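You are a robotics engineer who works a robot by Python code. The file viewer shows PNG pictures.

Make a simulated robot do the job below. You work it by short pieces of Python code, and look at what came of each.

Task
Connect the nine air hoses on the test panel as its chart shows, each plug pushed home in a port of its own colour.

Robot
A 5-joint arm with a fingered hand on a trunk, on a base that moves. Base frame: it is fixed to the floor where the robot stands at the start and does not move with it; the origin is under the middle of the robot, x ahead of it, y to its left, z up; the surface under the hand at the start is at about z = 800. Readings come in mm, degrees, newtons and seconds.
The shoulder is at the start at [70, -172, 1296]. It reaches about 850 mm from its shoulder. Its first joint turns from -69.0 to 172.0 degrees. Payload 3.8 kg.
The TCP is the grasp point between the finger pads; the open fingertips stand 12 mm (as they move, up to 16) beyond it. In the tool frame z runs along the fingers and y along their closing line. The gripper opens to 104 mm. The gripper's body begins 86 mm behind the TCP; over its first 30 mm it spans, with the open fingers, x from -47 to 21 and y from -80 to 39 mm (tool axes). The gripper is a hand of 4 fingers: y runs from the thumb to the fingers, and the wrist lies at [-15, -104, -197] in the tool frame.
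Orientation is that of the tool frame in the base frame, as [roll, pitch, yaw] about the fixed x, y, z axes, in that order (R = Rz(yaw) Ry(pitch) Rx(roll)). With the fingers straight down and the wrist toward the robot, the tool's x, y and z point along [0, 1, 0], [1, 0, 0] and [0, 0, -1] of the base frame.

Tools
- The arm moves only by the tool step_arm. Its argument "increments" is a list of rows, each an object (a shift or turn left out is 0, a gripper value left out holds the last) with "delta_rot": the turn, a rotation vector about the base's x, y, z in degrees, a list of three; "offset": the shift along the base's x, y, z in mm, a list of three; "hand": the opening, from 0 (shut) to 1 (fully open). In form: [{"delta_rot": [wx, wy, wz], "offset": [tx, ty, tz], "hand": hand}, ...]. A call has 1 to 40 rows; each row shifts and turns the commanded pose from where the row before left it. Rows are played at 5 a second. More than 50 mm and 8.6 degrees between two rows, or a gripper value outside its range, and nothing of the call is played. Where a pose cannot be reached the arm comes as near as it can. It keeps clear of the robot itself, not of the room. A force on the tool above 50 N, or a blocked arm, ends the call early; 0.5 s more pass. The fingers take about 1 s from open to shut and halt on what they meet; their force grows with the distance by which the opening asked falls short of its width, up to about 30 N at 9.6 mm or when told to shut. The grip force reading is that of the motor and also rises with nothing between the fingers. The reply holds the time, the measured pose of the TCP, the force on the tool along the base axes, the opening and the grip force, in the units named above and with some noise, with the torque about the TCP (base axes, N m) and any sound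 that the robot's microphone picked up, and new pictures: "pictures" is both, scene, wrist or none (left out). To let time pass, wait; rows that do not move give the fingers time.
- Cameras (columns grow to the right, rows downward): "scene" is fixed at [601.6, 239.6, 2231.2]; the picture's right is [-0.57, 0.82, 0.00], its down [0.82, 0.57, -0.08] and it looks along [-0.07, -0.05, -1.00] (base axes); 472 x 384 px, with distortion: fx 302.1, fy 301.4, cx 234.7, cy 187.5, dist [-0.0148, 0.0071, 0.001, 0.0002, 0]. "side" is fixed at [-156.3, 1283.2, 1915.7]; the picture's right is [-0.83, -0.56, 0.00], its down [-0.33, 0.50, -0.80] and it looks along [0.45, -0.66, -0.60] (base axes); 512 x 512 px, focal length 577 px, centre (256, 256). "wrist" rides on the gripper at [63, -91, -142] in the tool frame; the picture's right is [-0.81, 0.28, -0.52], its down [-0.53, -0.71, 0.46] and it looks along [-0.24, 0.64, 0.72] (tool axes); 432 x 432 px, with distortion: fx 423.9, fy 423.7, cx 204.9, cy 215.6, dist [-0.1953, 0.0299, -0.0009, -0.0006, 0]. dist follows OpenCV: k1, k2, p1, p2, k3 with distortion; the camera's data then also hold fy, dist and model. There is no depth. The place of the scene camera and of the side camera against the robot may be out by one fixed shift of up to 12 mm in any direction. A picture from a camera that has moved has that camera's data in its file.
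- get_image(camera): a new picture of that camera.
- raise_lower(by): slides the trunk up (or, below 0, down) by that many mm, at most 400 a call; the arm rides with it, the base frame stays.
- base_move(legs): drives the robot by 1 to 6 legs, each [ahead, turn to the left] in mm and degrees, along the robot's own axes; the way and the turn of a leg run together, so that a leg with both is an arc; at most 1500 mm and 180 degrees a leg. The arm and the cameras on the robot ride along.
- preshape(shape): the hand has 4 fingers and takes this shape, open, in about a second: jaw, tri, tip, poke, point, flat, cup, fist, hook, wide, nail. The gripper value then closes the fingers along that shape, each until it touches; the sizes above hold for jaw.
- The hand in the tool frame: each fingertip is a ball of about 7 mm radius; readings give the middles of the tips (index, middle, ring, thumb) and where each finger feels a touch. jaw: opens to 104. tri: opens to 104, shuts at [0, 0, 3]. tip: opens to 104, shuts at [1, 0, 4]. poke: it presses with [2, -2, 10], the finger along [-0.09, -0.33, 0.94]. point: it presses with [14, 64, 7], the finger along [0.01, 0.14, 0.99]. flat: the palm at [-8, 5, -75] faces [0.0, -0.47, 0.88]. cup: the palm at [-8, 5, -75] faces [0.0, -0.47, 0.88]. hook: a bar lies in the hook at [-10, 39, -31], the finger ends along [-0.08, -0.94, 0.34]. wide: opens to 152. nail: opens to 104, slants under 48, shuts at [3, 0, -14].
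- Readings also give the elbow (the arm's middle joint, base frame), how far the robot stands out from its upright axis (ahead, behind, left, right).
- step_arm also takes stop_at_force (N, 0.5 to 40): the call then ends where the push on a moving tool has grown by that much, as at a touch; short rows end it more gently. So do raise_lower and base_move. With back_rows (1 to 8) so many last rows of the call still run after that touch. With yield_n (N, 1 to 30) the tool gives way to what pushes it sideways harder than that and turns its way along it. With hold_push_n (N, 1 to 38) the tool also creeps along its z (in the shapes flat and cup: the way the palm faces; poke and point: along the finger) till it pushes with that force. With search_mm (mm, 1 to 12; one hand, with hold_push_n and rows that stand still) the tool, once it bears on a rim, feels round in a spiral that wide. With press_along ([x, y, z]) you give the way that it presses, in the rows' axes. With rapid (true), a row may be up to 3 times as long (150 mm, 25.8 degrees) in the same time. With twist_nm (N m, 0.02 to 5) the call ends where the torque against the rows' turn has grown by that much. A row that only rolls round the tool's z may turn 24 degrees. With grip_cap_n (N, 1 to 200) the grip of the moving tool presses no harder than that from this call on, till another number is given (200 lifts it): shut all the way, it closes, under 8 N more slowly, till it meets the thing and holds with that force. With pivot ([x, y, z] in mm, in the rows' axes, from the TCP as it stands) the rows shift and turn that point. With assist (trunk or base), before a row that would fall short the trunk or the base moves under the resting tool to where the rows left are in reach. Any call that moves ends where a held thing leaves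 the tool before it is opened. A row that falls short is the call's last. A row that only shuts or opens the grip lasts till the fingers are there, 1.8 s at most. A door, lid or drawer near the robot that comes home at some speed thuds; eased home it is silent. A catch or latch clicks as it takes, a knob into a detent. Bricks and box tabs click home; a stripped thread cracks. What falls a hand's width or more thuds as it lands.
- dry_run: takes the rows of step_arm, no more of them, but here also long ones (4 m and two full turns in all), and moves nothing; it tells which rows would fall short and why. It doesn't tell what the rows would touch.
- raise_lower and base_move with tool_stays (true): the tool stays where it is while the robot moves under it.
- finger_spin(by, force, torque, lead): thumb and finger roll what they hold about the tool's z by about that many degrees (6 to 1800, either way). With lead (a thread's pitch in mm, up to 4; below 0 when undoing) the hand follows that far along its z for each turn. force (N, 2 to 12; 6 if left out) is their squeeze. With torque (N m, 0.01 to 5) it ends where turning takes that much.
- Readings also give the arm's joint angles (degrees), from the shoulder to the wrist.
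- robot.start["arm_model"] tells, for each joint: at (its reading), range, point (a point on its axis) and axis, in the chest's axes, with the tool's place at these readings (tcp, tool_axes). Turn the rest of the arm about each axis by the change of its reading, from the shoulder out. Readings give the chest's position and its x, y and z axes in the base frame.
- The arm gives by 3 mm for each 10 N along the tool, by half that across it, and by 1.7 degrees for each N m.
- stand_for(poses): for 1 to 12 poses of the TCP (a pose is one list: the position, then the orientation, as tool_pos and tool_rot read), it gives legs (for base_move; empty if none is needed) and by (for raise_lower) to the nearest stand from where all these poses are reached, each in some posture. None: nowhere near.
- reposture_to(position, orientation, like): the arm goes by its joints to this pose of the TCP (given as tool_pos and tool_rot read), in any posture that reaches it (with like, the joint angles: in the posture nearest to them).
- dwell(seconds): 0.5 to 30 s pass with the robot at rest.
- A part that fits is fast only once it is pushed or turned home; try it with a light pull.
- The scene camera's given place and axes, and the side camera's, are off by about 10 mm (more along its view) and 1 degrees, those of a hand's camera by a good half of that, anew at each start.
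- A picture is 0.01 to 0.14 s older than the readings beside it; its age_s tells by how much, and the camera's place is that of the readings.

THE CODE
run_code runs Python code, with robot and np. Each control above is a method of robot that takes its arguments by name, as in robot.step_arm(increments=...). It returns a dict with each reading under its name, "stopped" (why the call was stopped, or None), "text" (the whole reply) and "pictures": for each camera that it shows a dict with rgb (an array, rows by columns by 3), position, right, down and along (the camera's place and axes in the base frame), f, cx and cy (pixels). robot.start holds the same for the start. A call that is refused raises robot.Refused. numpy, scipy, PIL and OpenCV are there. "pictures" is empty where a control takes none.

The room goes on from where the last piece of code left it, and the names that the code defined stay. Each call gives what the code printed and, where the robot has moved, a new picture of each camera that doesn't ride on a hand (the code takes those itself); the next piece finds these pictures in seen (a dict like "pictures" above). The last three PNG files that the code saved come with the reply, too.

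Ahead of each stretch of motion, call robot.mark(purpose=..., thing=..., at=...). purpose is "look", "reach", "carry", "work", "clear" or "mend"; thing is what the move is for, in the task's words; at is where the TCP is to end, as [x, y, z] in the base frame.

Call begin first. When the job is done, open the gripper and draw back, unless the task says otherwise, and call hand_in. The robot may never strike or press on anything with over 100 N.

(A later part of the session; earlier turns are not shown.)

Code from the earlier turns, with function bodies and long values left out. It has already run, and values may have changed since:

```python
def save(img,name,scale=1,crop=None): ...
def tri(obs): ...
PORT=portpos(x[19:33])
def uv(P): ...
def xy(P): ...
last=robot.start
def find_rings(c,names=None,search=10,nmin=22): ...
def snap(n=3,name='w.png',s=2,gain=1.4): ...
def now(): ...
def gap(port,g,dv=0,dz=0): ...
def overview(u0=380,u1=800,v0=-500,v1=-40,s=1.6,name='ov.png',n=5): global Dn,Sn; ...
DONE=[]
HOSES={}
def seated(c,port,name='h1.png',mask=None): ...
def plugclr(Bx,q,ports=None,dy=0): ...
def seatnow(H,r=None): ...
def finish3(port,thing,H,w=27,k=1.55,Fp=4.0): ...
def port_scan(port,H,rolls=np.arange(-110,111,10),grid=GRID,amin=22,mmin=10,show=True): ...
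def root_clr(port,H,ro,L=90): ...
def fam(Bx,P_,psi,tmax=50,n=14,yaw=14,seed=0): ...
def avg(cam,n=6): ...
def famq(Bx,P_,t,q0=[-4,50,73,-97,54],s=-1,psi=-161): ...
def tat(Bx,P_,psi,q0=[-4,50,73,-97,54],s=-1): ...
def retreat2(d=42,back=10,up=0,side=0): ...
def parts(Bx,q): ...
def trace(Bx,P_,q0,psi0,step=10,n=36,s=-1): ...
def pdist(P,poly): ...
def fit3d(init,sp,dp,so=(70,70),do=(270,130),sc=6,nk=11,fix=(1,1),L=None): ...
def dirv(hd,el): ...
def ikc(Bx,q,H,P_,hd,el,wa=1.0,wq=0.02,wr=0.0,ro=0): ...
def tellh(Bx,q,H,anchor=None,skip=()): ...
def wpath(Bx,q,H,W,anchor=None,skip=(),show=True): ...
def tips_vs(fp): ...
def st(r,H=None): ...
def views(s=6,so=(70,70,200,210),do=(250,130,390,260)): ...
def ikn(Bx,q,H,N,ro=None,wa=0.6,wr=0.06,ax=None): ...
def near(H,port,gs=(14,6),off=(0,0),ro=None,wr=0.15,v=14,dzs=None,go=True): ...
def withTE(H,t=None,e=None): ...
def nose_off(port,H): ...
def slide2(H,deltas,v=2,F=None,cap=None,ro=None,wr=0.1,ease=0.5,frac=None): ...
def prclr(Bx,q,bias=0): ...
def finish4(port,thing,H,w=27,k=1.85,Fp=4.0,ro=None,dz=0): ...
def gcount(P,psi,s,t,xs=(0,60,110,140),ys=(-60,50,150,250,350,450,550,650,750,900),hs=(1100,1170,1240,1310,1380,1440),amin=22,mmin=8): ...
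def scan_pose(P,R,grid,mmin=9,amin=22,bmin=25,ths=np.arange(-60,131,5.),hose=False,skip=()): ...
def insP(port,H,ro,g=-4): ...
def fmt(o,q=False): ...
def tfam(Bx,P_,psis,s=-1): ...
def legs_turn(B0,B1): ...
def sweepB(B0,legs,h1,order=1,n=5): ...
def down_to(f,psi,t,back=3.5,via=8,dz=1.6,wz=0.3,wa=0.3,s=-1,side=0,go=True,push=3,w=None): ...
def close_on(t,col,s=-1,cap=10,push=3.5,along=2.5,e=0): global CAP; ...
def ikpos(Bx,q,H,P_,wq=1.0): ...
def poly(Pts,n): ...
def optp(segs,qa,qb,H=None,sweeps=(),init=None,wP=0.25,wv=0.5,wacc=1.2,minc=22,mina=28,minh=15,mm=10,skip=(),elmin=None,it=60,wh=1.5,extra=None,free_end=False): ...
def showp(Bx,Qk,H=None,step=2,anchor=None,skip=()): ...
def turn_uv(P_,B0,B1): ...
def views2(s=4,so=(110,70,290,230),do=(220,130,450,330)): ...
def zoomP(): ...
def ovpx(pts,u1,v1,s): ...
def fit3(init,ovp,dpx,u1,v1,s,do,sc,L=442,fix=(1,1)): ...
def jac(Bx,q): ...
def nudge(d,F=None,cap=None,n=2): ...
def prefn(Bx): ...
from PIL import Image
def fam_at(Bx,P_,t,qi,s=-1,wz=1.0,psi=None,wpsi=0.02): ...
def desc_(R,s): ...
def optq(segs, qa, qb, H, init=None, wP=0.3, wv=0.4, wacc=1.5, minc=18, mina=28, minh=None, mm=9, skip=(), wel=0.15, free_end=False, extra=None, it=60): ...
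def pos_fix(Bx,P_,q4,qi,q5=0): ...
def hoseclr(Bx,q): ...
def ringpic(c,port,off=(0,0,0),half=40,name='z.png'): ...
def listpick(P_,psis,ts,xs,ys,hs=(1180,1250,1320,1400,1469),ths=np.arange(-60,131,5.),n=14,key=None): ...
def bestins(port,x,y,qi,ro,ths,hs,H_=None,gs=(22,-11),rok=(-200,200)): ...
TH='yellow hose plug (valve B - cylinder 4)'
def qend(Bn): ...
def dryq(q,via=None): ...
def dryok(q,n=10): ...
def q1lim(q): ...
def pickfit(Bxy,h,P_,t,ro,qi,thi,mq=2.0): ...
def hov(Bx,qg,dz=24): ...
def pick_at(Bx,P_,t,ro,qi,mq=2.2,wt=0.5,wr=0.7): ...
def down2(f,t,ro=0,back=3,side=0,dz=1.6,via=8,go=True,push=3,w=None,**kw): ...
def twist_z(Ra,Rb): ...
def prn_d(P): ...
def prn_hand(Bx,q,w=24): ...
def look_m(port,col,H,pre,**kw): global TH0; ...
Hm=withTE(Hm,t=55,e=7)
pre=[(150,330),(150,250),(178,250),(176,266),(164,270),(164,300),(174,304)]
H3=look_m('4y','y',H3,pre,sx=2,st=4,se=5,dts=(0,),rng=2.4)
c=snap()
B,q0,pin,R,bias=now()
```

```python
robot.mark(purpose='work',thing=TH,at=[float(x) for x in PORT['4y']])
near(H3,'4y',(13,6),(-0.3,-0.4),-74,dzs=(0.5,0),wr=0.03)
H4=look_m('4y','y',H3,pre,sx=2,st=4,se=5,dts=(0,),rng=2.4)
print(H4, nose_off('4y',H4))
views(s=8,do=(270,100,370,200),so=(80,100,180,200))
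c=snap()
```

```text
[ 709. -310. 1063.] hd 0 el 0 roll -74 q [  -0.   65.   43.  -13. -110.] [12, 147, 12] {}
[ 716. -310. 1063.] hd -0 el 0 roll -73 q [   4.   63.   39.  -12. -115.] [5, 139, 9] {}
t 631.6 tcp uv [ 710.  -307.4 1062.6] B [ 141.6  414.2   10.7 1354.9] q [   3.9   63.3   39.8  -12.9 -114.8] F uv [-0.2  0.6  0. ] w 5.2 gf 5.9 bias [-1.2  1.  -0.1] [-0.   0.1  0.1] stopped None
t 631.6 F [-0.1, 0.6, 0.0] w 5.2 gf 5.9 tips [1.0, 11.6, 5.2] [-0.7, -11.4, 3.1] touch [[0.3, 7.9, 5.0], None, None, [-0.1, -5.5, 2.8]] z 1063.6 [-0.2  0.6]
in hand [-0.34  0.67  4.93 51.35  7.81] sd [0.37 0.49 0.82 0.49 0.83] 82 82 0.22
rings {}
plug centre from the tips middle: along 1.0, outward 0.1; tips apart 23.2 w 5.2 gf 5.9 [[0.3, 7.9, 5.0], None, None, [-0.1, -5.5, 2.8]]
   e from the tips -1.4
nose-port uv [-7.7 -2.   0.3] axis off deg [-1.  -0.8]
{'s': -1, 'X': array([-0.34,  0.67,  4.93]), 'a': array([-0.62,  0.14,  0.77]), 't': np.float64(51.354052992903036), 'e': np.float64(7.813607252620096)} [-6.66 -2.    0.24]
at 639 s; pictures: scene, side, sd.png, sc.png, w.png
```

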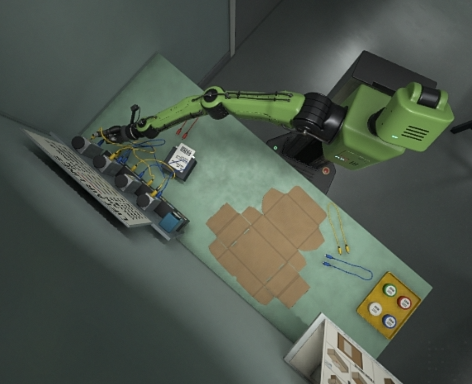

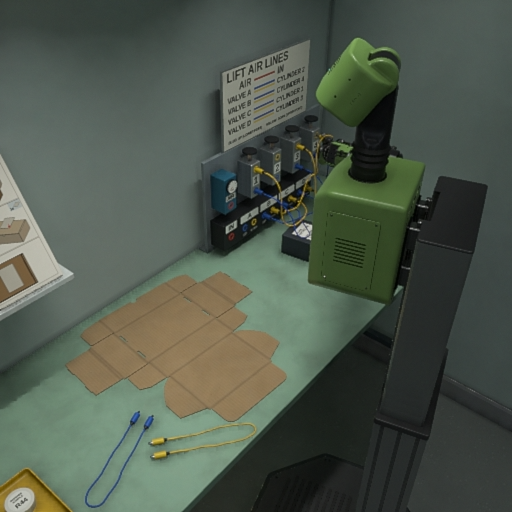

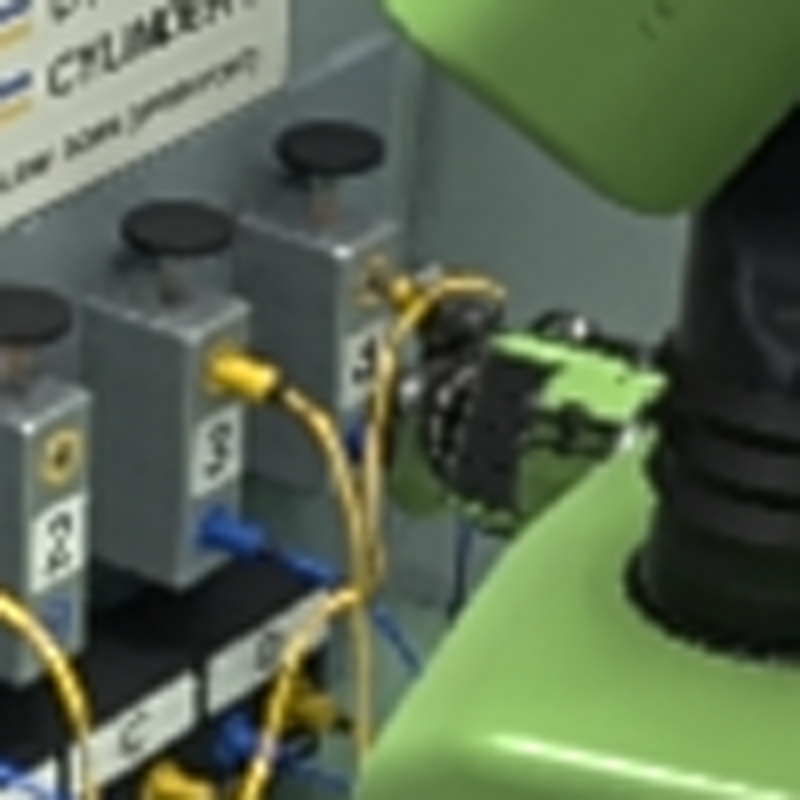

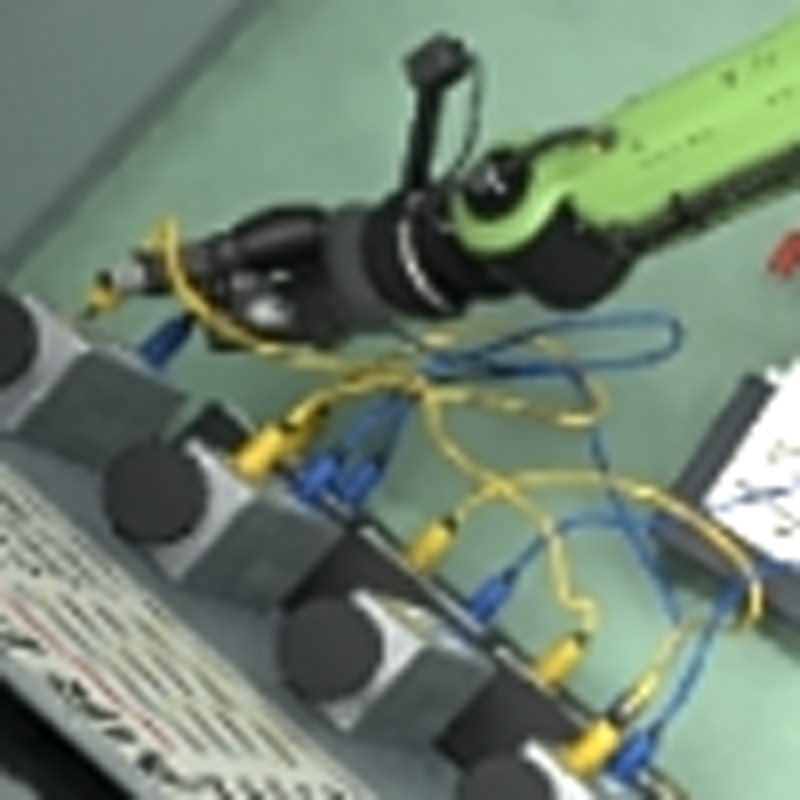

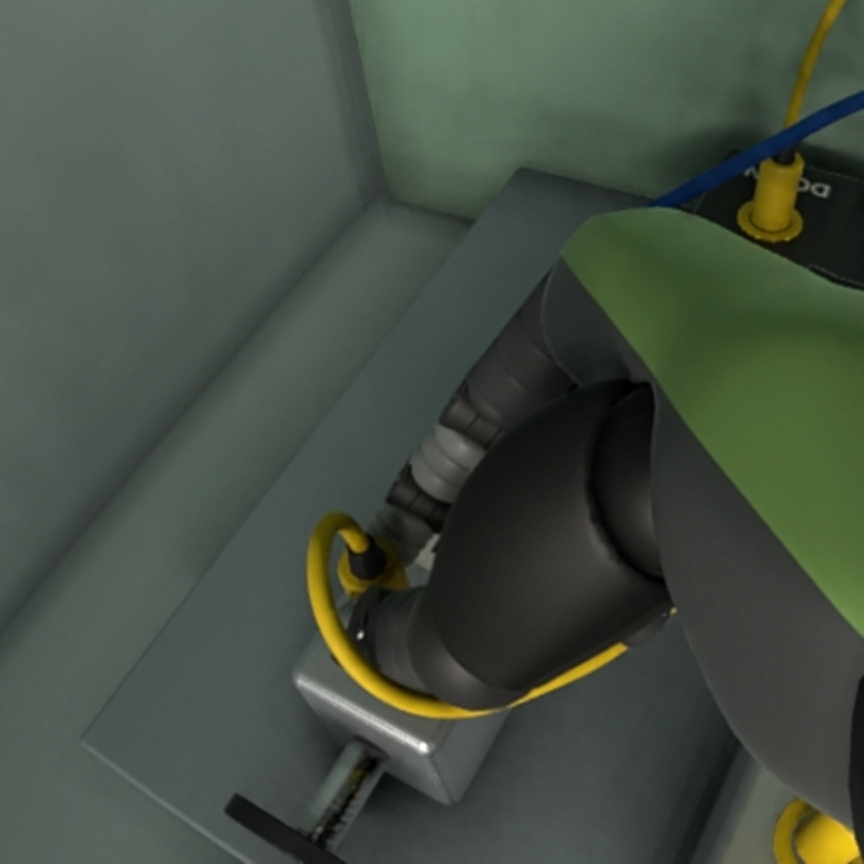

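```python
B,q0,pin,R,bias=now()
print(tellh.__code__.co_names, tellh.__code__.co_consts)
for tt in (51.3,55,58):
  Ht=withTE(H4,t=tt)
  for ro in (-64,-73,-82):
    qq=ikn(B,q0,Ht,gap('4y',-10),ro=ro,wr=0.15)
    print(tt,ro,end=' ');tellh(B,qq,Ht); print('   ',plugclr(B,qq))
```

```text
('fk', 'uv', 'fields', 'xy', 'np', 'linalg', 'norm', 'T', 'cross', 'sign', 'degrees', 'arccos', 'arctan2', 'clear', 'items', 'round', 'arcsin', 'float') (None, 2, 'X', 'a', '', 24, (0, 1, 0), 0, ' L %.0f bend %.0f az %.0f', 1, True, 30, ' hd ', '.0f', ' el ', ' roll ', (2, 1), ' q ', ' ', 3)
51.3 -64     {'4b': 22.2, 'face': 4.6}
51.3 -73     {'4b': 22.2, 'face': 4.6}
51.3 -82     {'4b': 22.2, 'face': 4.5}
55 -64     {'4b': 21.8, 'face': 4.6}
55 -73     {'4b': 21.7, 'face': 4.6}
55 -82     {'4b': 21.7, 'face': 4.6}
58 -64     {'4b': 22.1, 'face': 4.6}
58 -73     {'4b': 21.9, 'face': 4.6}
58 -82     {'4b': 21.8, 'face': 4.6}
at 639 s; pictures: none, as the robot has not moved
```

```python
d=nose_off('4y',H4)-np.array([0,-0.3,-0.4]); print(d)
r=slide2(H4,[(-d[0]-3,-d[1],-d[2]),(-d[0]+5,-d[1],-d[2])],v=3,F=5,cap=14,wr=0.03)
print(nose_off('4y',H4)); print(last['text'][-300:])
```

```text
[-6.66 -1.7   0.64]
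STOPPED stopped in row 4: the force on the tool changed by as much as was asked; the commanded pose now lies on the row's line, as far along as the tool got
t 643.7 tcp uv [ 719.1 -308.9 1060. ] B [ 141.3  415.2   10.7 1353.4] q [  10.    61.3   33.9   -8.5 -121.2] F uv [-4.3 -0.2 -0.2] w 4.9 gf 11.9 bias [-1.  -1.6  0.8] [-0.  -0.1  0. ] stopped stopped in row 4: the force on the tool changed by as much as was asked; the commanded pose now lies on the row's line, as far along as the tool got
   heard None
t 643.7 F [-4.3, 0.2, -0.2] w 4.9 gf 11.9 tips [0.6, 10.7, 4.7] [-0.7, -11.4, 3.1] touch [[0.3, 6.7, 5.5], None, None, [0.3, -6.8, 3.3]] z 1060.8 [0.6 0.4]
[ 2.32 -2.1  -2.29]
 272.0, 309.0, 899.0]
chest position: [141.3, 415.2, 1353.4]
chest axes: [[0.9827, 0.1854, 0.0009], [-0.1854, 0.9827, 0.0003], [-0.0008, -0.0004, 1.0]]
stopped in row 4: the force on the tool changed by as much as was asked; the commanded pose now lies on the row's line, as far along as the tool got
at 644 s; pictures: scene, side
```

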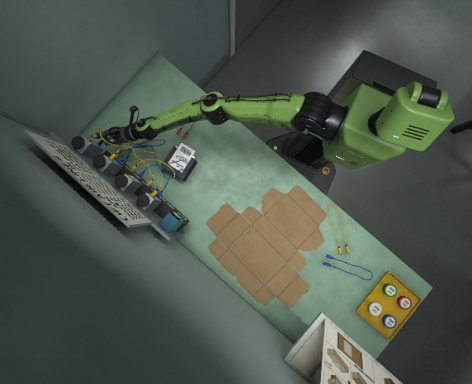

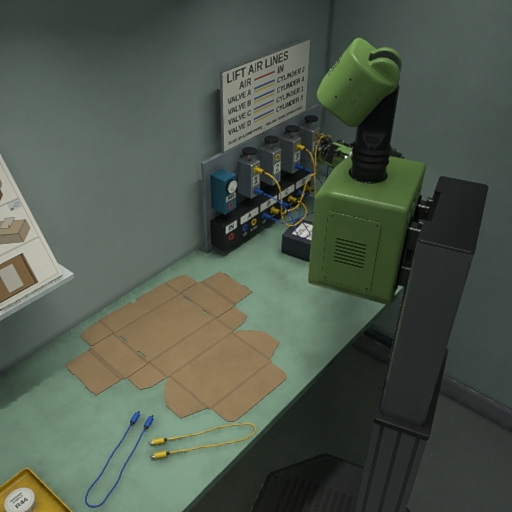

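```python
H5=look_m('4y','y',H4,pre,sx=2,st=4,se=5,dts=(0,),rng=2.4)
print(H5, nose_off('4y',H5))
c=snap()
try:
    f=seated(c,'Dy',name='z.png'); 
except Exception as ex: print(ex)
views(s=12,do=(295,115,355,175),so=(80,110,140,170))
```

```text
in hand [-0.03 -0.16  4.7  51.07  4.38] sd [0.38 0.49 0.82 0.69 0.74] 79 80 0.26
rings {}
plug centre from the tips middle: along 0.6, outward 0.5; tips apart 22.2 w 4.9 gf 11.9 [[0.3, 6.7, 5.5], None, None, [0.3, -6.8, 3.3]]
   e from the tips -1.1
nose-port uv [ 0.8 -1.5 -0.3] axis off deg [1.4 3.1]
{'s': -1, 'X': array([-0.03, -0.16,  4.7 ]), 'a': array([-0.63,  0.08,  0.78]), 't': np.float64(51.068182948852936), 'e': np.float64(4.381323224333943)} [ 1.8  -1.5  -0.26]
Dy depth, dv, dz, angles (array([12.4, -0.7,  0.2, -0.6,  2.9]), array([0.4, 0.1, 0.5, 0.6, 1.8]), 62, 62)
at 644 s; pictures: z.png, sd.png, sc.png
```

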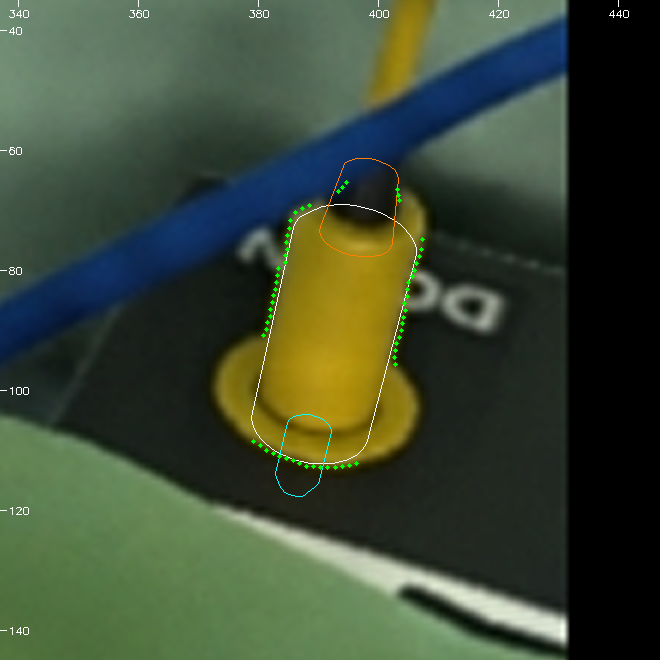

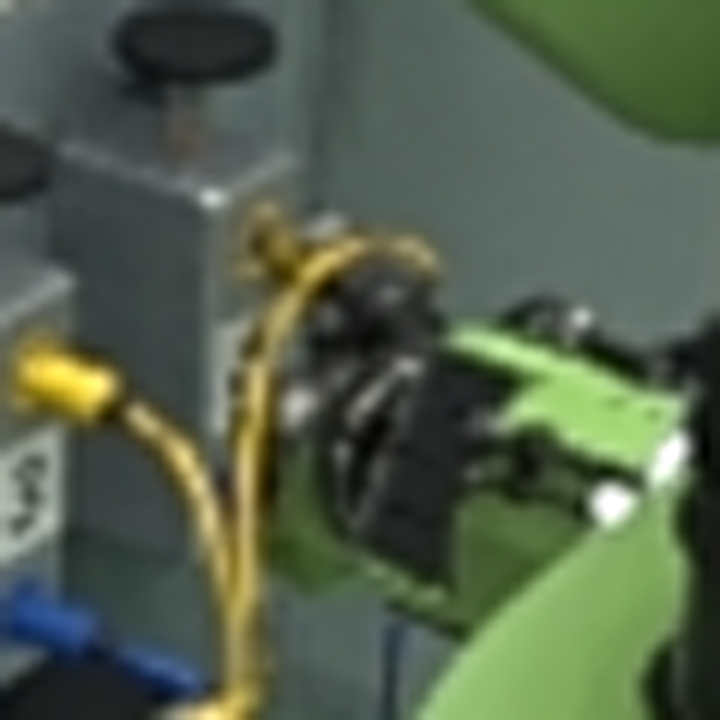

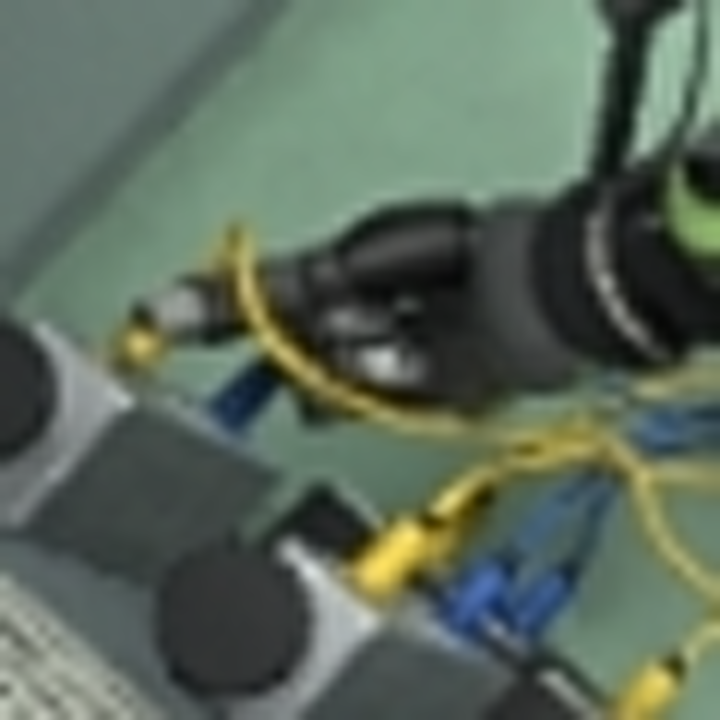

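View /workdir/runs/start0/h1.png

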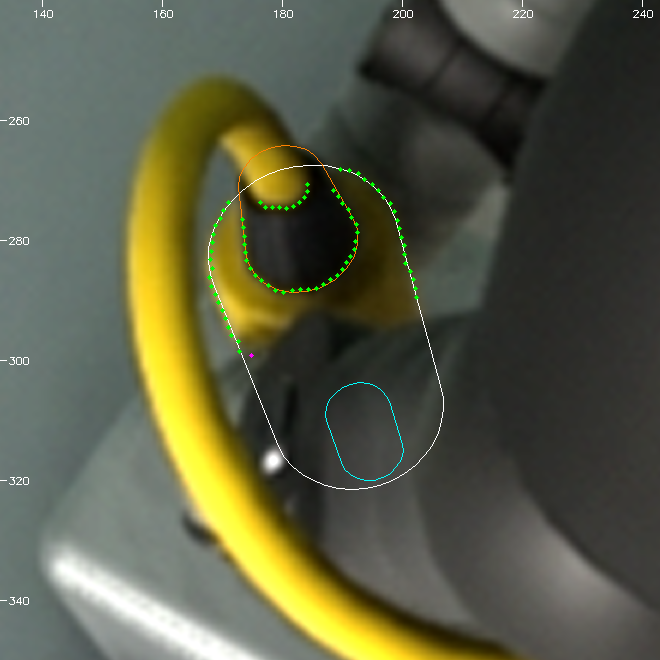

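```python
r=slide2(H5,[(3,1.0,0.8),(14,1.4,2.0)],v=2.4,F=17,cap=24,wr=0.04,frac=(0.3,0.6))
print(nose_off('4y',H5))
H6=look_m('4y','y',H5,pre,sx=2,st=6,se=6,dts=(0,),rng=2.4)
print(nose_off('4y',H6))
```

```text
t 645.6 tcp uv [ 726.6 -306.6 1062.3] B [ 138.4  416.1   10.7 1354.7] q [  16.4   59.6   29.8   -9.3 -128.8] F uv [-14.9   0.   -2.3] w 4.1 gf 24.0 bias [ 0.1 -0.9  1.3] [-0.  -0.1  0.1] stopped None
   heard snap
t 645.6 F [-14.8, 1.5, -2.3] w 4.1 gf 24.0 tips [0.6, 10.7, 4.7] [0.9, -11.3, 2.8] touch [[0.7, 8.1, 4.8], None, None, [1.1, -5.7, 2.1]] z 1062.9 [-0.1  1.7]
[9.   0.06 1.16]
in hand [ 0.8   0.55  4.55 50.07  4.56] sd [0.36 0.49 0.82 0.52 0.87] 79 80 0.23
rings {}
plug centre from the tips middle: along 0.6, outward 0.5; tips apart 22.1 w 4.1 gf 24.0 [[0.7, 8.1, 4.8], None, None, [1.1, -5.7, 2.1]]
   e from the tips -4.3
nose-port uv [ 7.4 -0.4  0.4] axis off deg [1.3 0.9]
[ 8.43 -0.35  0.4 ]
at 646 s; pictures: scene, side, w.png, h1.png
```

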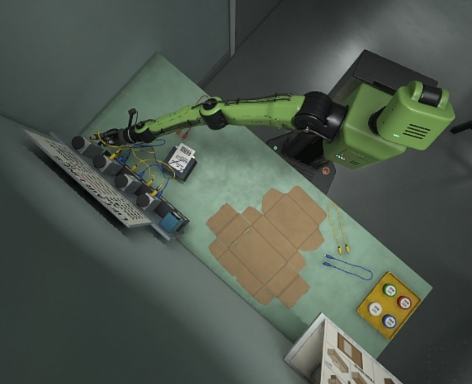

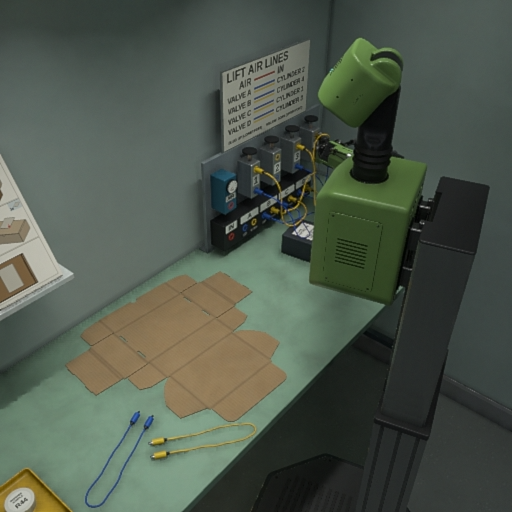

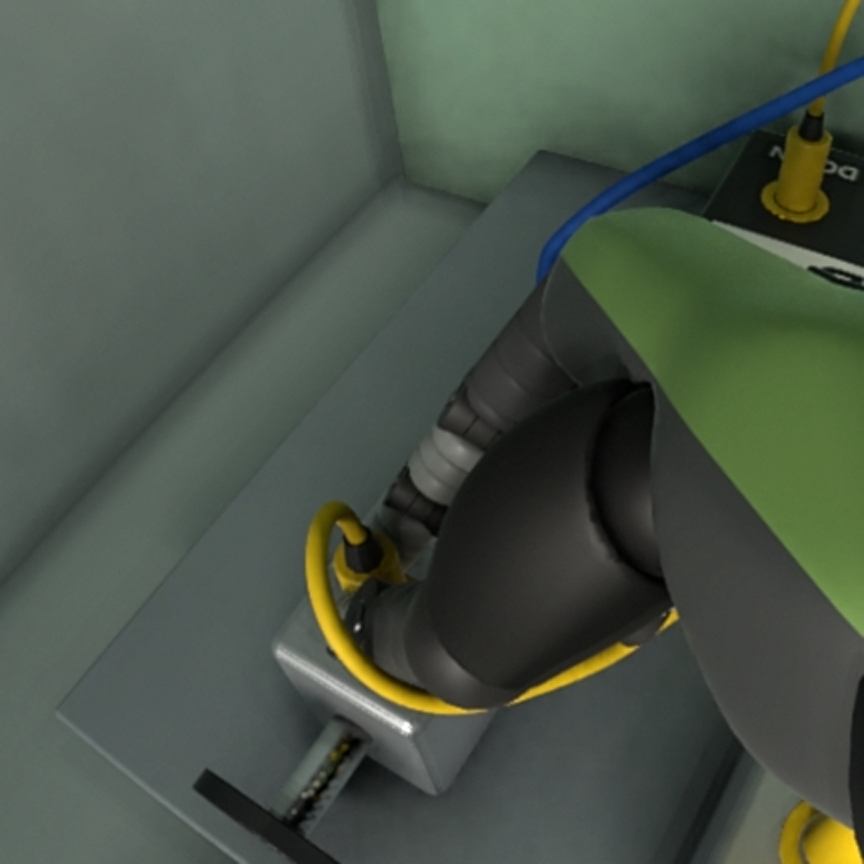

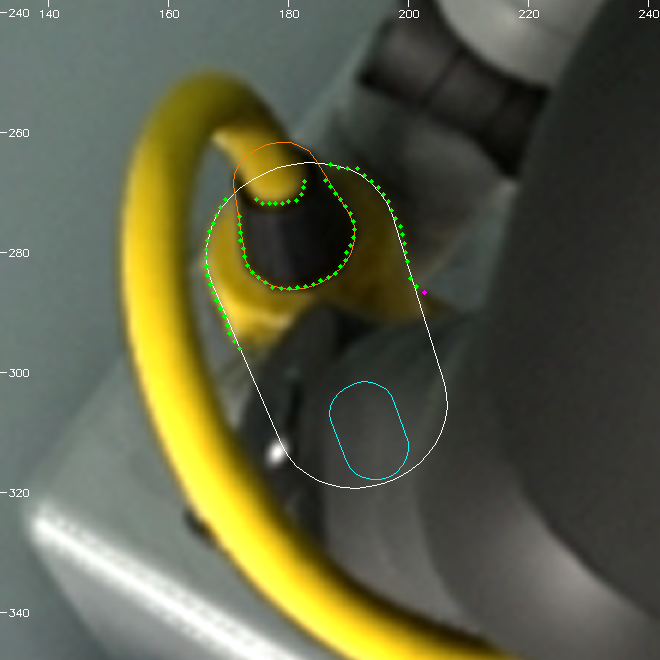

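```python
ok=finish4('4y',TH,H6,Fp=4.5,dz=0)
print(ok,DONE)
views(s=8,do=(270,100,370,200),so=(80,100,180,200))
c=snap()
```

```text
t 646.6 tcp uv [ 725.7 -305.3 1062.2] B [ 143.4  414.1   10.8 1353.7] q [   9.9   61.5   36.   -12.2 -122.5] F uv [ 2.7 -4.9 -1.8] w 3.7 gf 23.9 bias [-0.3 -0.3 -1.1] [ 0.1  0.1 -0. ] stopped None
   heard None
t 646.6 F [2.2, -5.1, -1.8] w 3.7 gf 23.9 tips [0.6, 10.7, 4.7] [-0.5, -10.5, 3.4] touch [[0.8, 7.6, 5.1], None, None, [-0.2, -6.0, 2.5]] z 1063.6 [0.  0.3]
pull 2.7
4y depth, dv, dz, angles (array([11.3, -0.3,  0.3, -2.5, -4.3]), array([1. , 0.4, 0.3, 1. , 0.9]), 54, 59)
True ['Db', '3b', 'Dy', '4b', '3y', 'Bb', '1b', 'Cb', '1y', 'Cy', 'By', '4y']
at 648 s; pictures: scene, side, sd.png, sc.png, w.png
```

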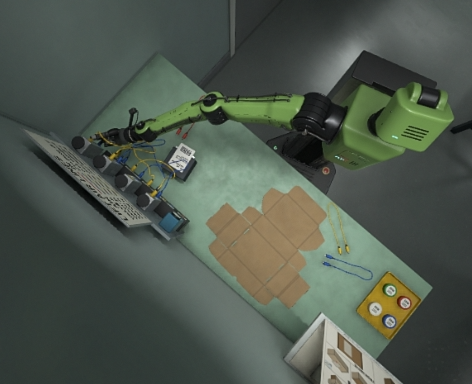

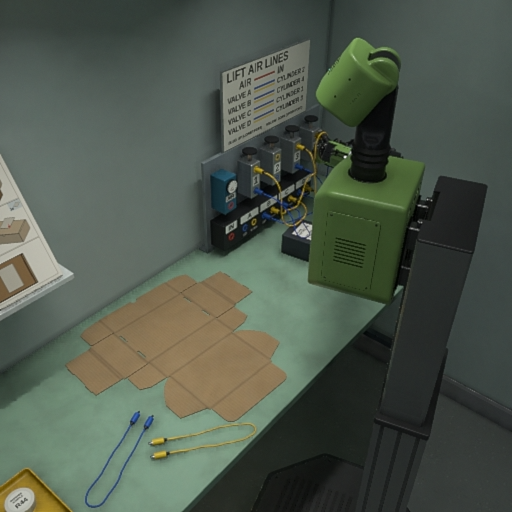

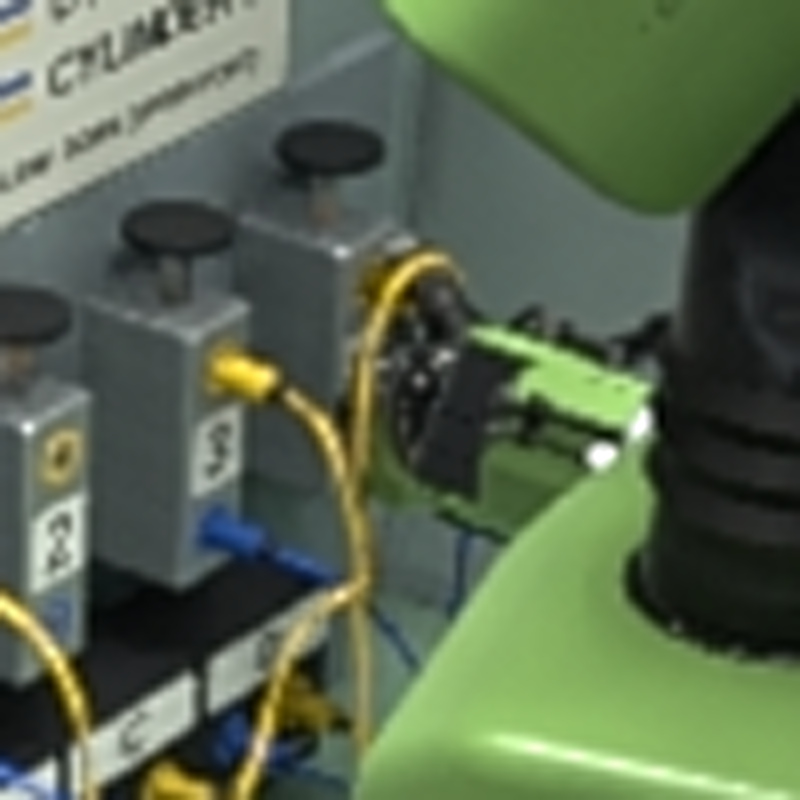

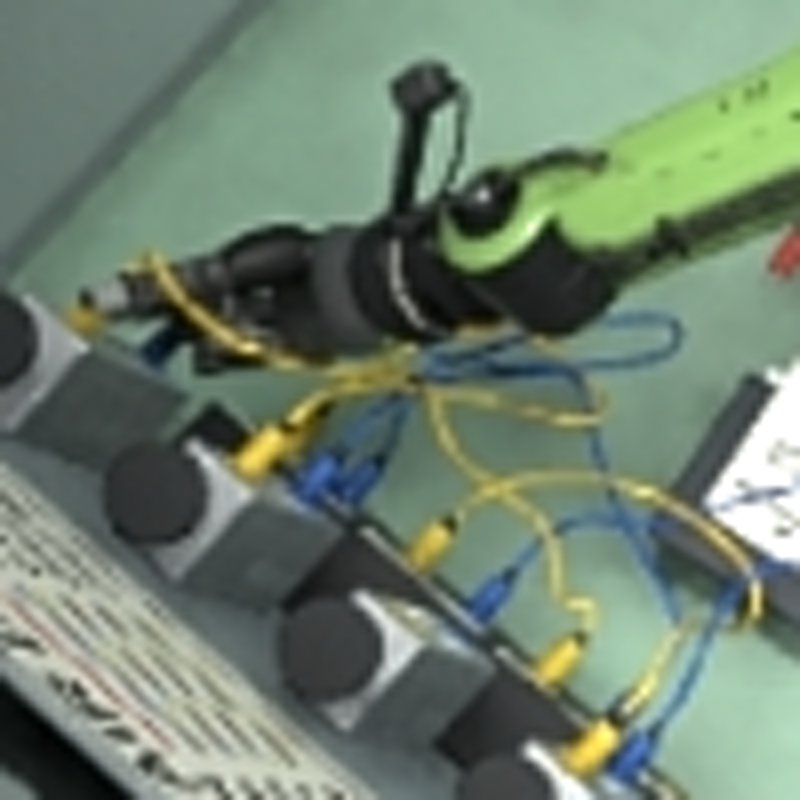

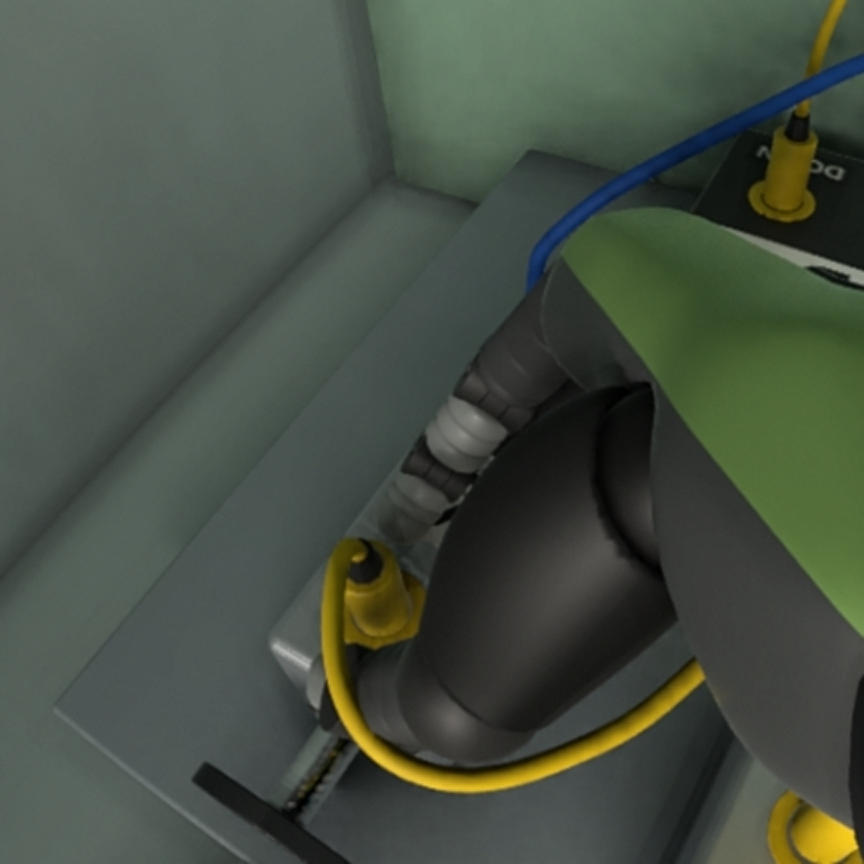

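```python
overview(230,800,150,1050,s=1.2)
im=Image.open('ov.png'); print(im.size); save(np.array(im),'ov2.png')
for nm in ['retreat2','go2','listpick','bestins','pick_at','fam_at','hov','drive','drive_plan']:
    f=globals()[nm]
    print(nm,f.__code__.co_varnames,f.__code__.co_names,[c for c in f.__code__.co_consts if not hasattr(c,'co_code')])
```

```text
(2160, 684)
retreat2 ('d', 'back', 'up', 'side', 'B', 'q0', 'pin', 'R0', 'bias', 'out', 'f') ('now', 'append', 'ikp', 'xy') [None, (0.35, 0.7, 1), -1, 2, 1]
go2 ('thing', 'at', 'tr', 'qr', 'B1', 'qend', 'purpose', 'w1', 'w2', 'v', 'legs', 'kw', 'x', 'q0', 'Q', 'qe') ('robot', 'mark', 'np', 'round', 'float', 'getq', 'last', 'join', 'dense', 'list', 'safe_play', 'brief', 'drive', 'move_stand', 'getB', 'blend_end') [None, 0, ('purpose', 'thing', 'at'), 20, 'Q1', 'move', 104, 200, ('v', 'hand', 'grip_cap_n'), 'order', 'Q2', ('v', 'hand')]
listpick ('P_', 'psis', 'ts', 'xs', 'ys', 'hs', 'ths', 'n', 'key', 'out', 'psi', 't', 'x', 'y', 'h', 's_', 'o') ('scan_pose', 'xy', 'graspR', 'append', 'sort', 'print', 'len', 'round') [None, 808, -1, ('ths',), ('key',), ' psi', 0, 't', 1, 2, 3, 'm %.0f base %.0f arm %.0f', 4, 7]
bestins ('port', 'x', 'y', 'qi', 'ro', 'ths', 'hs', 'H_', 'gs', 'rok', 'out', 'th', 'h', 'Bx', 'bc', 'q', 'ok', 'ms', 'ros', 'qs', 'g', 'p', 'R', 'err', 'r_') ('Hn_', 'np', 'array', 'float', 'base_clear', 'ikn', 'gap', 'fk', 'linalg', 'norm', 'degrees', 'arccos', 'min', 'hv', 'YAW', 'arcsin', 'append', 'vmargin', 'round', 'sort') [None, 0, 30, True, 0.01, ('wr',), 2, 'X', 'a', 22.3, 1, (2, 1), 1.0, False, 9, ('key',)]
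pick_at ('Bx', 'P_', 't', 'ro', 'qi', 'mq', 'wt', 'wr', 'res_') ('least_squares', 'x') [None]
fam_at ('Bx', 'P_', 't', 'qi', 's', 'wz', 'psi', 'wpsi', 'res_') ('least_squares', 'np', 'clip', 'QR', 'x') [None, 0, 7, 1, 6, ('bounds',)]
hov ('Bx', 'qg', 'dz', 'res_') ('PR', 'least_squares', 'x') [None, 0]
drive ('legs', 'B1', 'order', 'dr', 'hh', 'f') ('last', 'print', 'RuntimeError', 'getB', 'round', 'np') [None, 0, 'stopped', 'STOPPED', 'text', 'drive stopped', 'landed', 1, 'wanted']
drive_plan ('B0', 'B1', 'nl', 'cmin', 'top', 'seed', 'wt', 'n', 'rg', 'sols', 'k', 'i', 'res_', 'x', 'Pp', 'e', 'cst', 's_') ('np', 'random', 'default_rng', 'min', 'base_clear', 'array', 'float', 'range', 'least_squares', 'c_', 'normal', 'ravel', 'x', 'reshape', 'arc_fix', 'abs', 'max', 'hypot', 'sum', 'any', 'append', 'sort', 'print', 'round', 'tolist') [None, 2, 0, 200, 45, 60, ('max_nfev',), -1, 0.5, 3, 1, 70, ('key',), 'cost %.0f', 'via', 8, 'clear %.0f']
at 648 s; pictures: none, as the robot has not moved
```

View /workdir/runs/start0/ov.png

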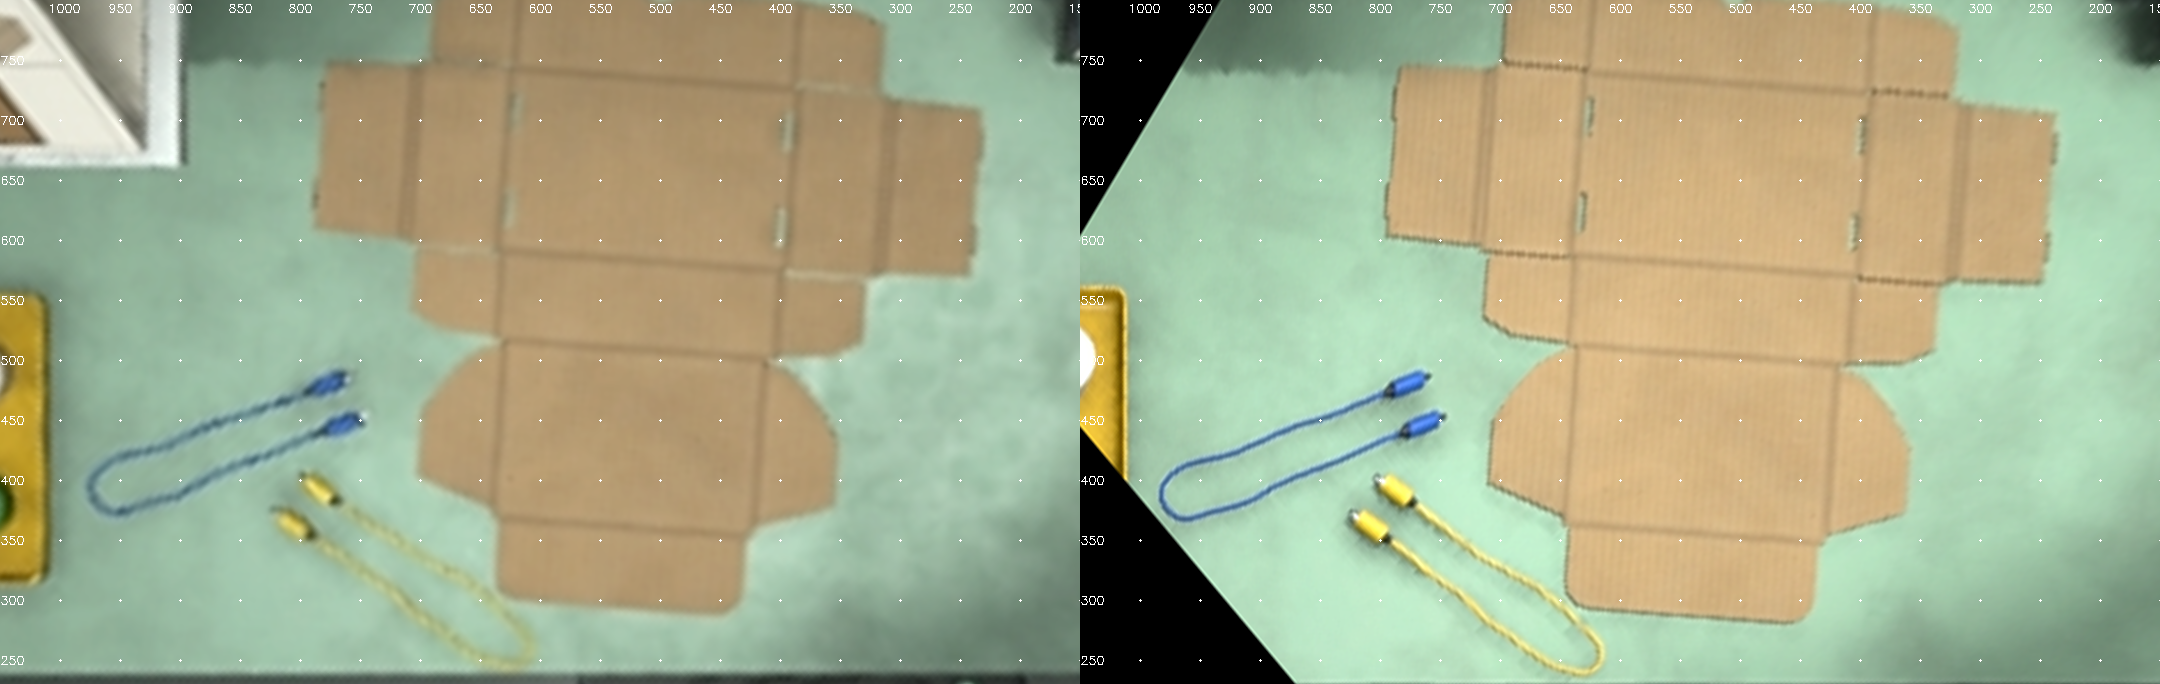

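```python
def grab(cam,n=6):
    ims=[robot.get_image(camera=cam) for _ in range(n)]
    def rgb(x):
        if 'rgb' in x: return x['rgb']
        return x['pictures'][cam]['rgb']
    return np.mean([rgb(x).astype(float) for x in ims],0)
from PIL import ImageDraw
def zoomgrid(img,box,s,name,gain=1.5,step=10,draw=None):
    im=Image.fromarray(np.clip(img*gain,0,255).astype(np.uint8)).crop(box).resize(((box[2]-box[0])*s,(box[3]-box[1])*s),Image.LANCZOS)
    d=ImageDraw.Draw(im)
    for x in range((box[0]//step+1)*step,box[2],step):
        d.text(((x-box[0]+.5)*s-8,0),str(x),fill='white')
        for y in range((box[1]//step+1)*step,box[3],step):
            X,Y=(x-box[0]+.5)*s,(y-box[1]+.5)*s; d.ellipse((X-1,Y-1,X+1,Y+1),fill='white')
    for y in range((box[1]//step+1)*step,box[3],step): d.text((0,(y-box[1]+.5)*s-5),str(y),fill='white')
    if draw:
        for pts,col in draw:
            for p in pts:
                X,Y=(p[0]-box[0]+.5)*s,(p[1]-box[1]+.5)*s; d.ellipse((X-2,Y-2,X+2,Y+2),fill=col)
    save(np.array(im),name)
iS=grab('scene'); iD=grab('side')
zoomgrid(iS,(100,125,205,235),9,'sc.png'); zoomgrid(iD,(215,135,335,255),8,'sd.png',gain=1.8)
print({k:np.round(uv(np.array(v)) if np.array(v).ndim==1 else np.array([uv(p) for p in v[::max(1,len(v)//10)]])).tolist() for k,v in HOSES.items()})
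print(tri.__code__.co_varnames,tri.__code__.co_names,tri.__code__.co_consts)
```

```text
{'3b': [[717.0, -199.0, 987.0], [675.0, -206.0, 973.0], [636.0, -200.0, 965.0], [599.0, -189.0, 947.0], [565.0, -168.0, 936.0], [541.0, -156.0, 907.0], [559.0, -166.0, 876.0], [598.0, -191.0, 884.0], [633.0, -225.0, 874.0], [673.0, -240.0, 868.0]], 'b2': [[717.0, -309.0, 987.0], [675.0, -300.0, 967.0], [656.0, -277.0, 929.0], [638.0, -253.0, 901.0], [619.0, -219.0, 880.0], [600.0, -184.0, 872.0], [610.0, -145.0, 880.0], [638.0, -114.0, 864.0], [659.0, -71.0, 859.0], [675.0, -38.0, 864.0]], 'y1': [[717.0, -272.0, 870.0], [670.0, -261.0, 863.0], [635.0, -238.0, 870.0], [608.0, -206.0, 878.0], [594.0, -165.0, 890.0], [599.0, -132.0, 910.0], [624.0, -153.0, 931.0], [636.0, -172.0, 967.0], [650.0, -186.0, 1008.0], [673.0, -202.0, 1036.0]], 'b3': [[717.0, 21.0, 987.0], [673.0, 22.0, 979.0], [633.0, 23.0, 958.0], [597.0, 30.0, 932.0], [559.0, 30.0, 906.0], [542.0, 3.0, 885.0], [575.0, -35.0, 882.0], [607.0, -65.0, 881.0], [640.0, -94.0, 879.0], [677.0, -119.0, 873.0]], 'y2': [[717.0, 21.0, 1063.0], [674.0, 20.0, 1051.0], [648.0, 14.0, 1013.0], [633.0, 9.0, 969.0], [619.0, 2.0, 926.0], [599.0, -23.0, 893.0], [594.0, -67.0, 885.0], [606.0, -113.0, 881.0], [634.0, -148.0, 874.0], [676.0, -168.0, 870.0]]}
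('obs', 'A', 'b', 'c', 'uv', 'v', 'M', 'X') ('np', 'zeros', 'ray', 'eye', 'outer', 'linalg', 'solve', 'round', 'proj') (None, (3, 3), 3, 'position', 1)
at 648 s; pictures: sc.png, sd.png
```

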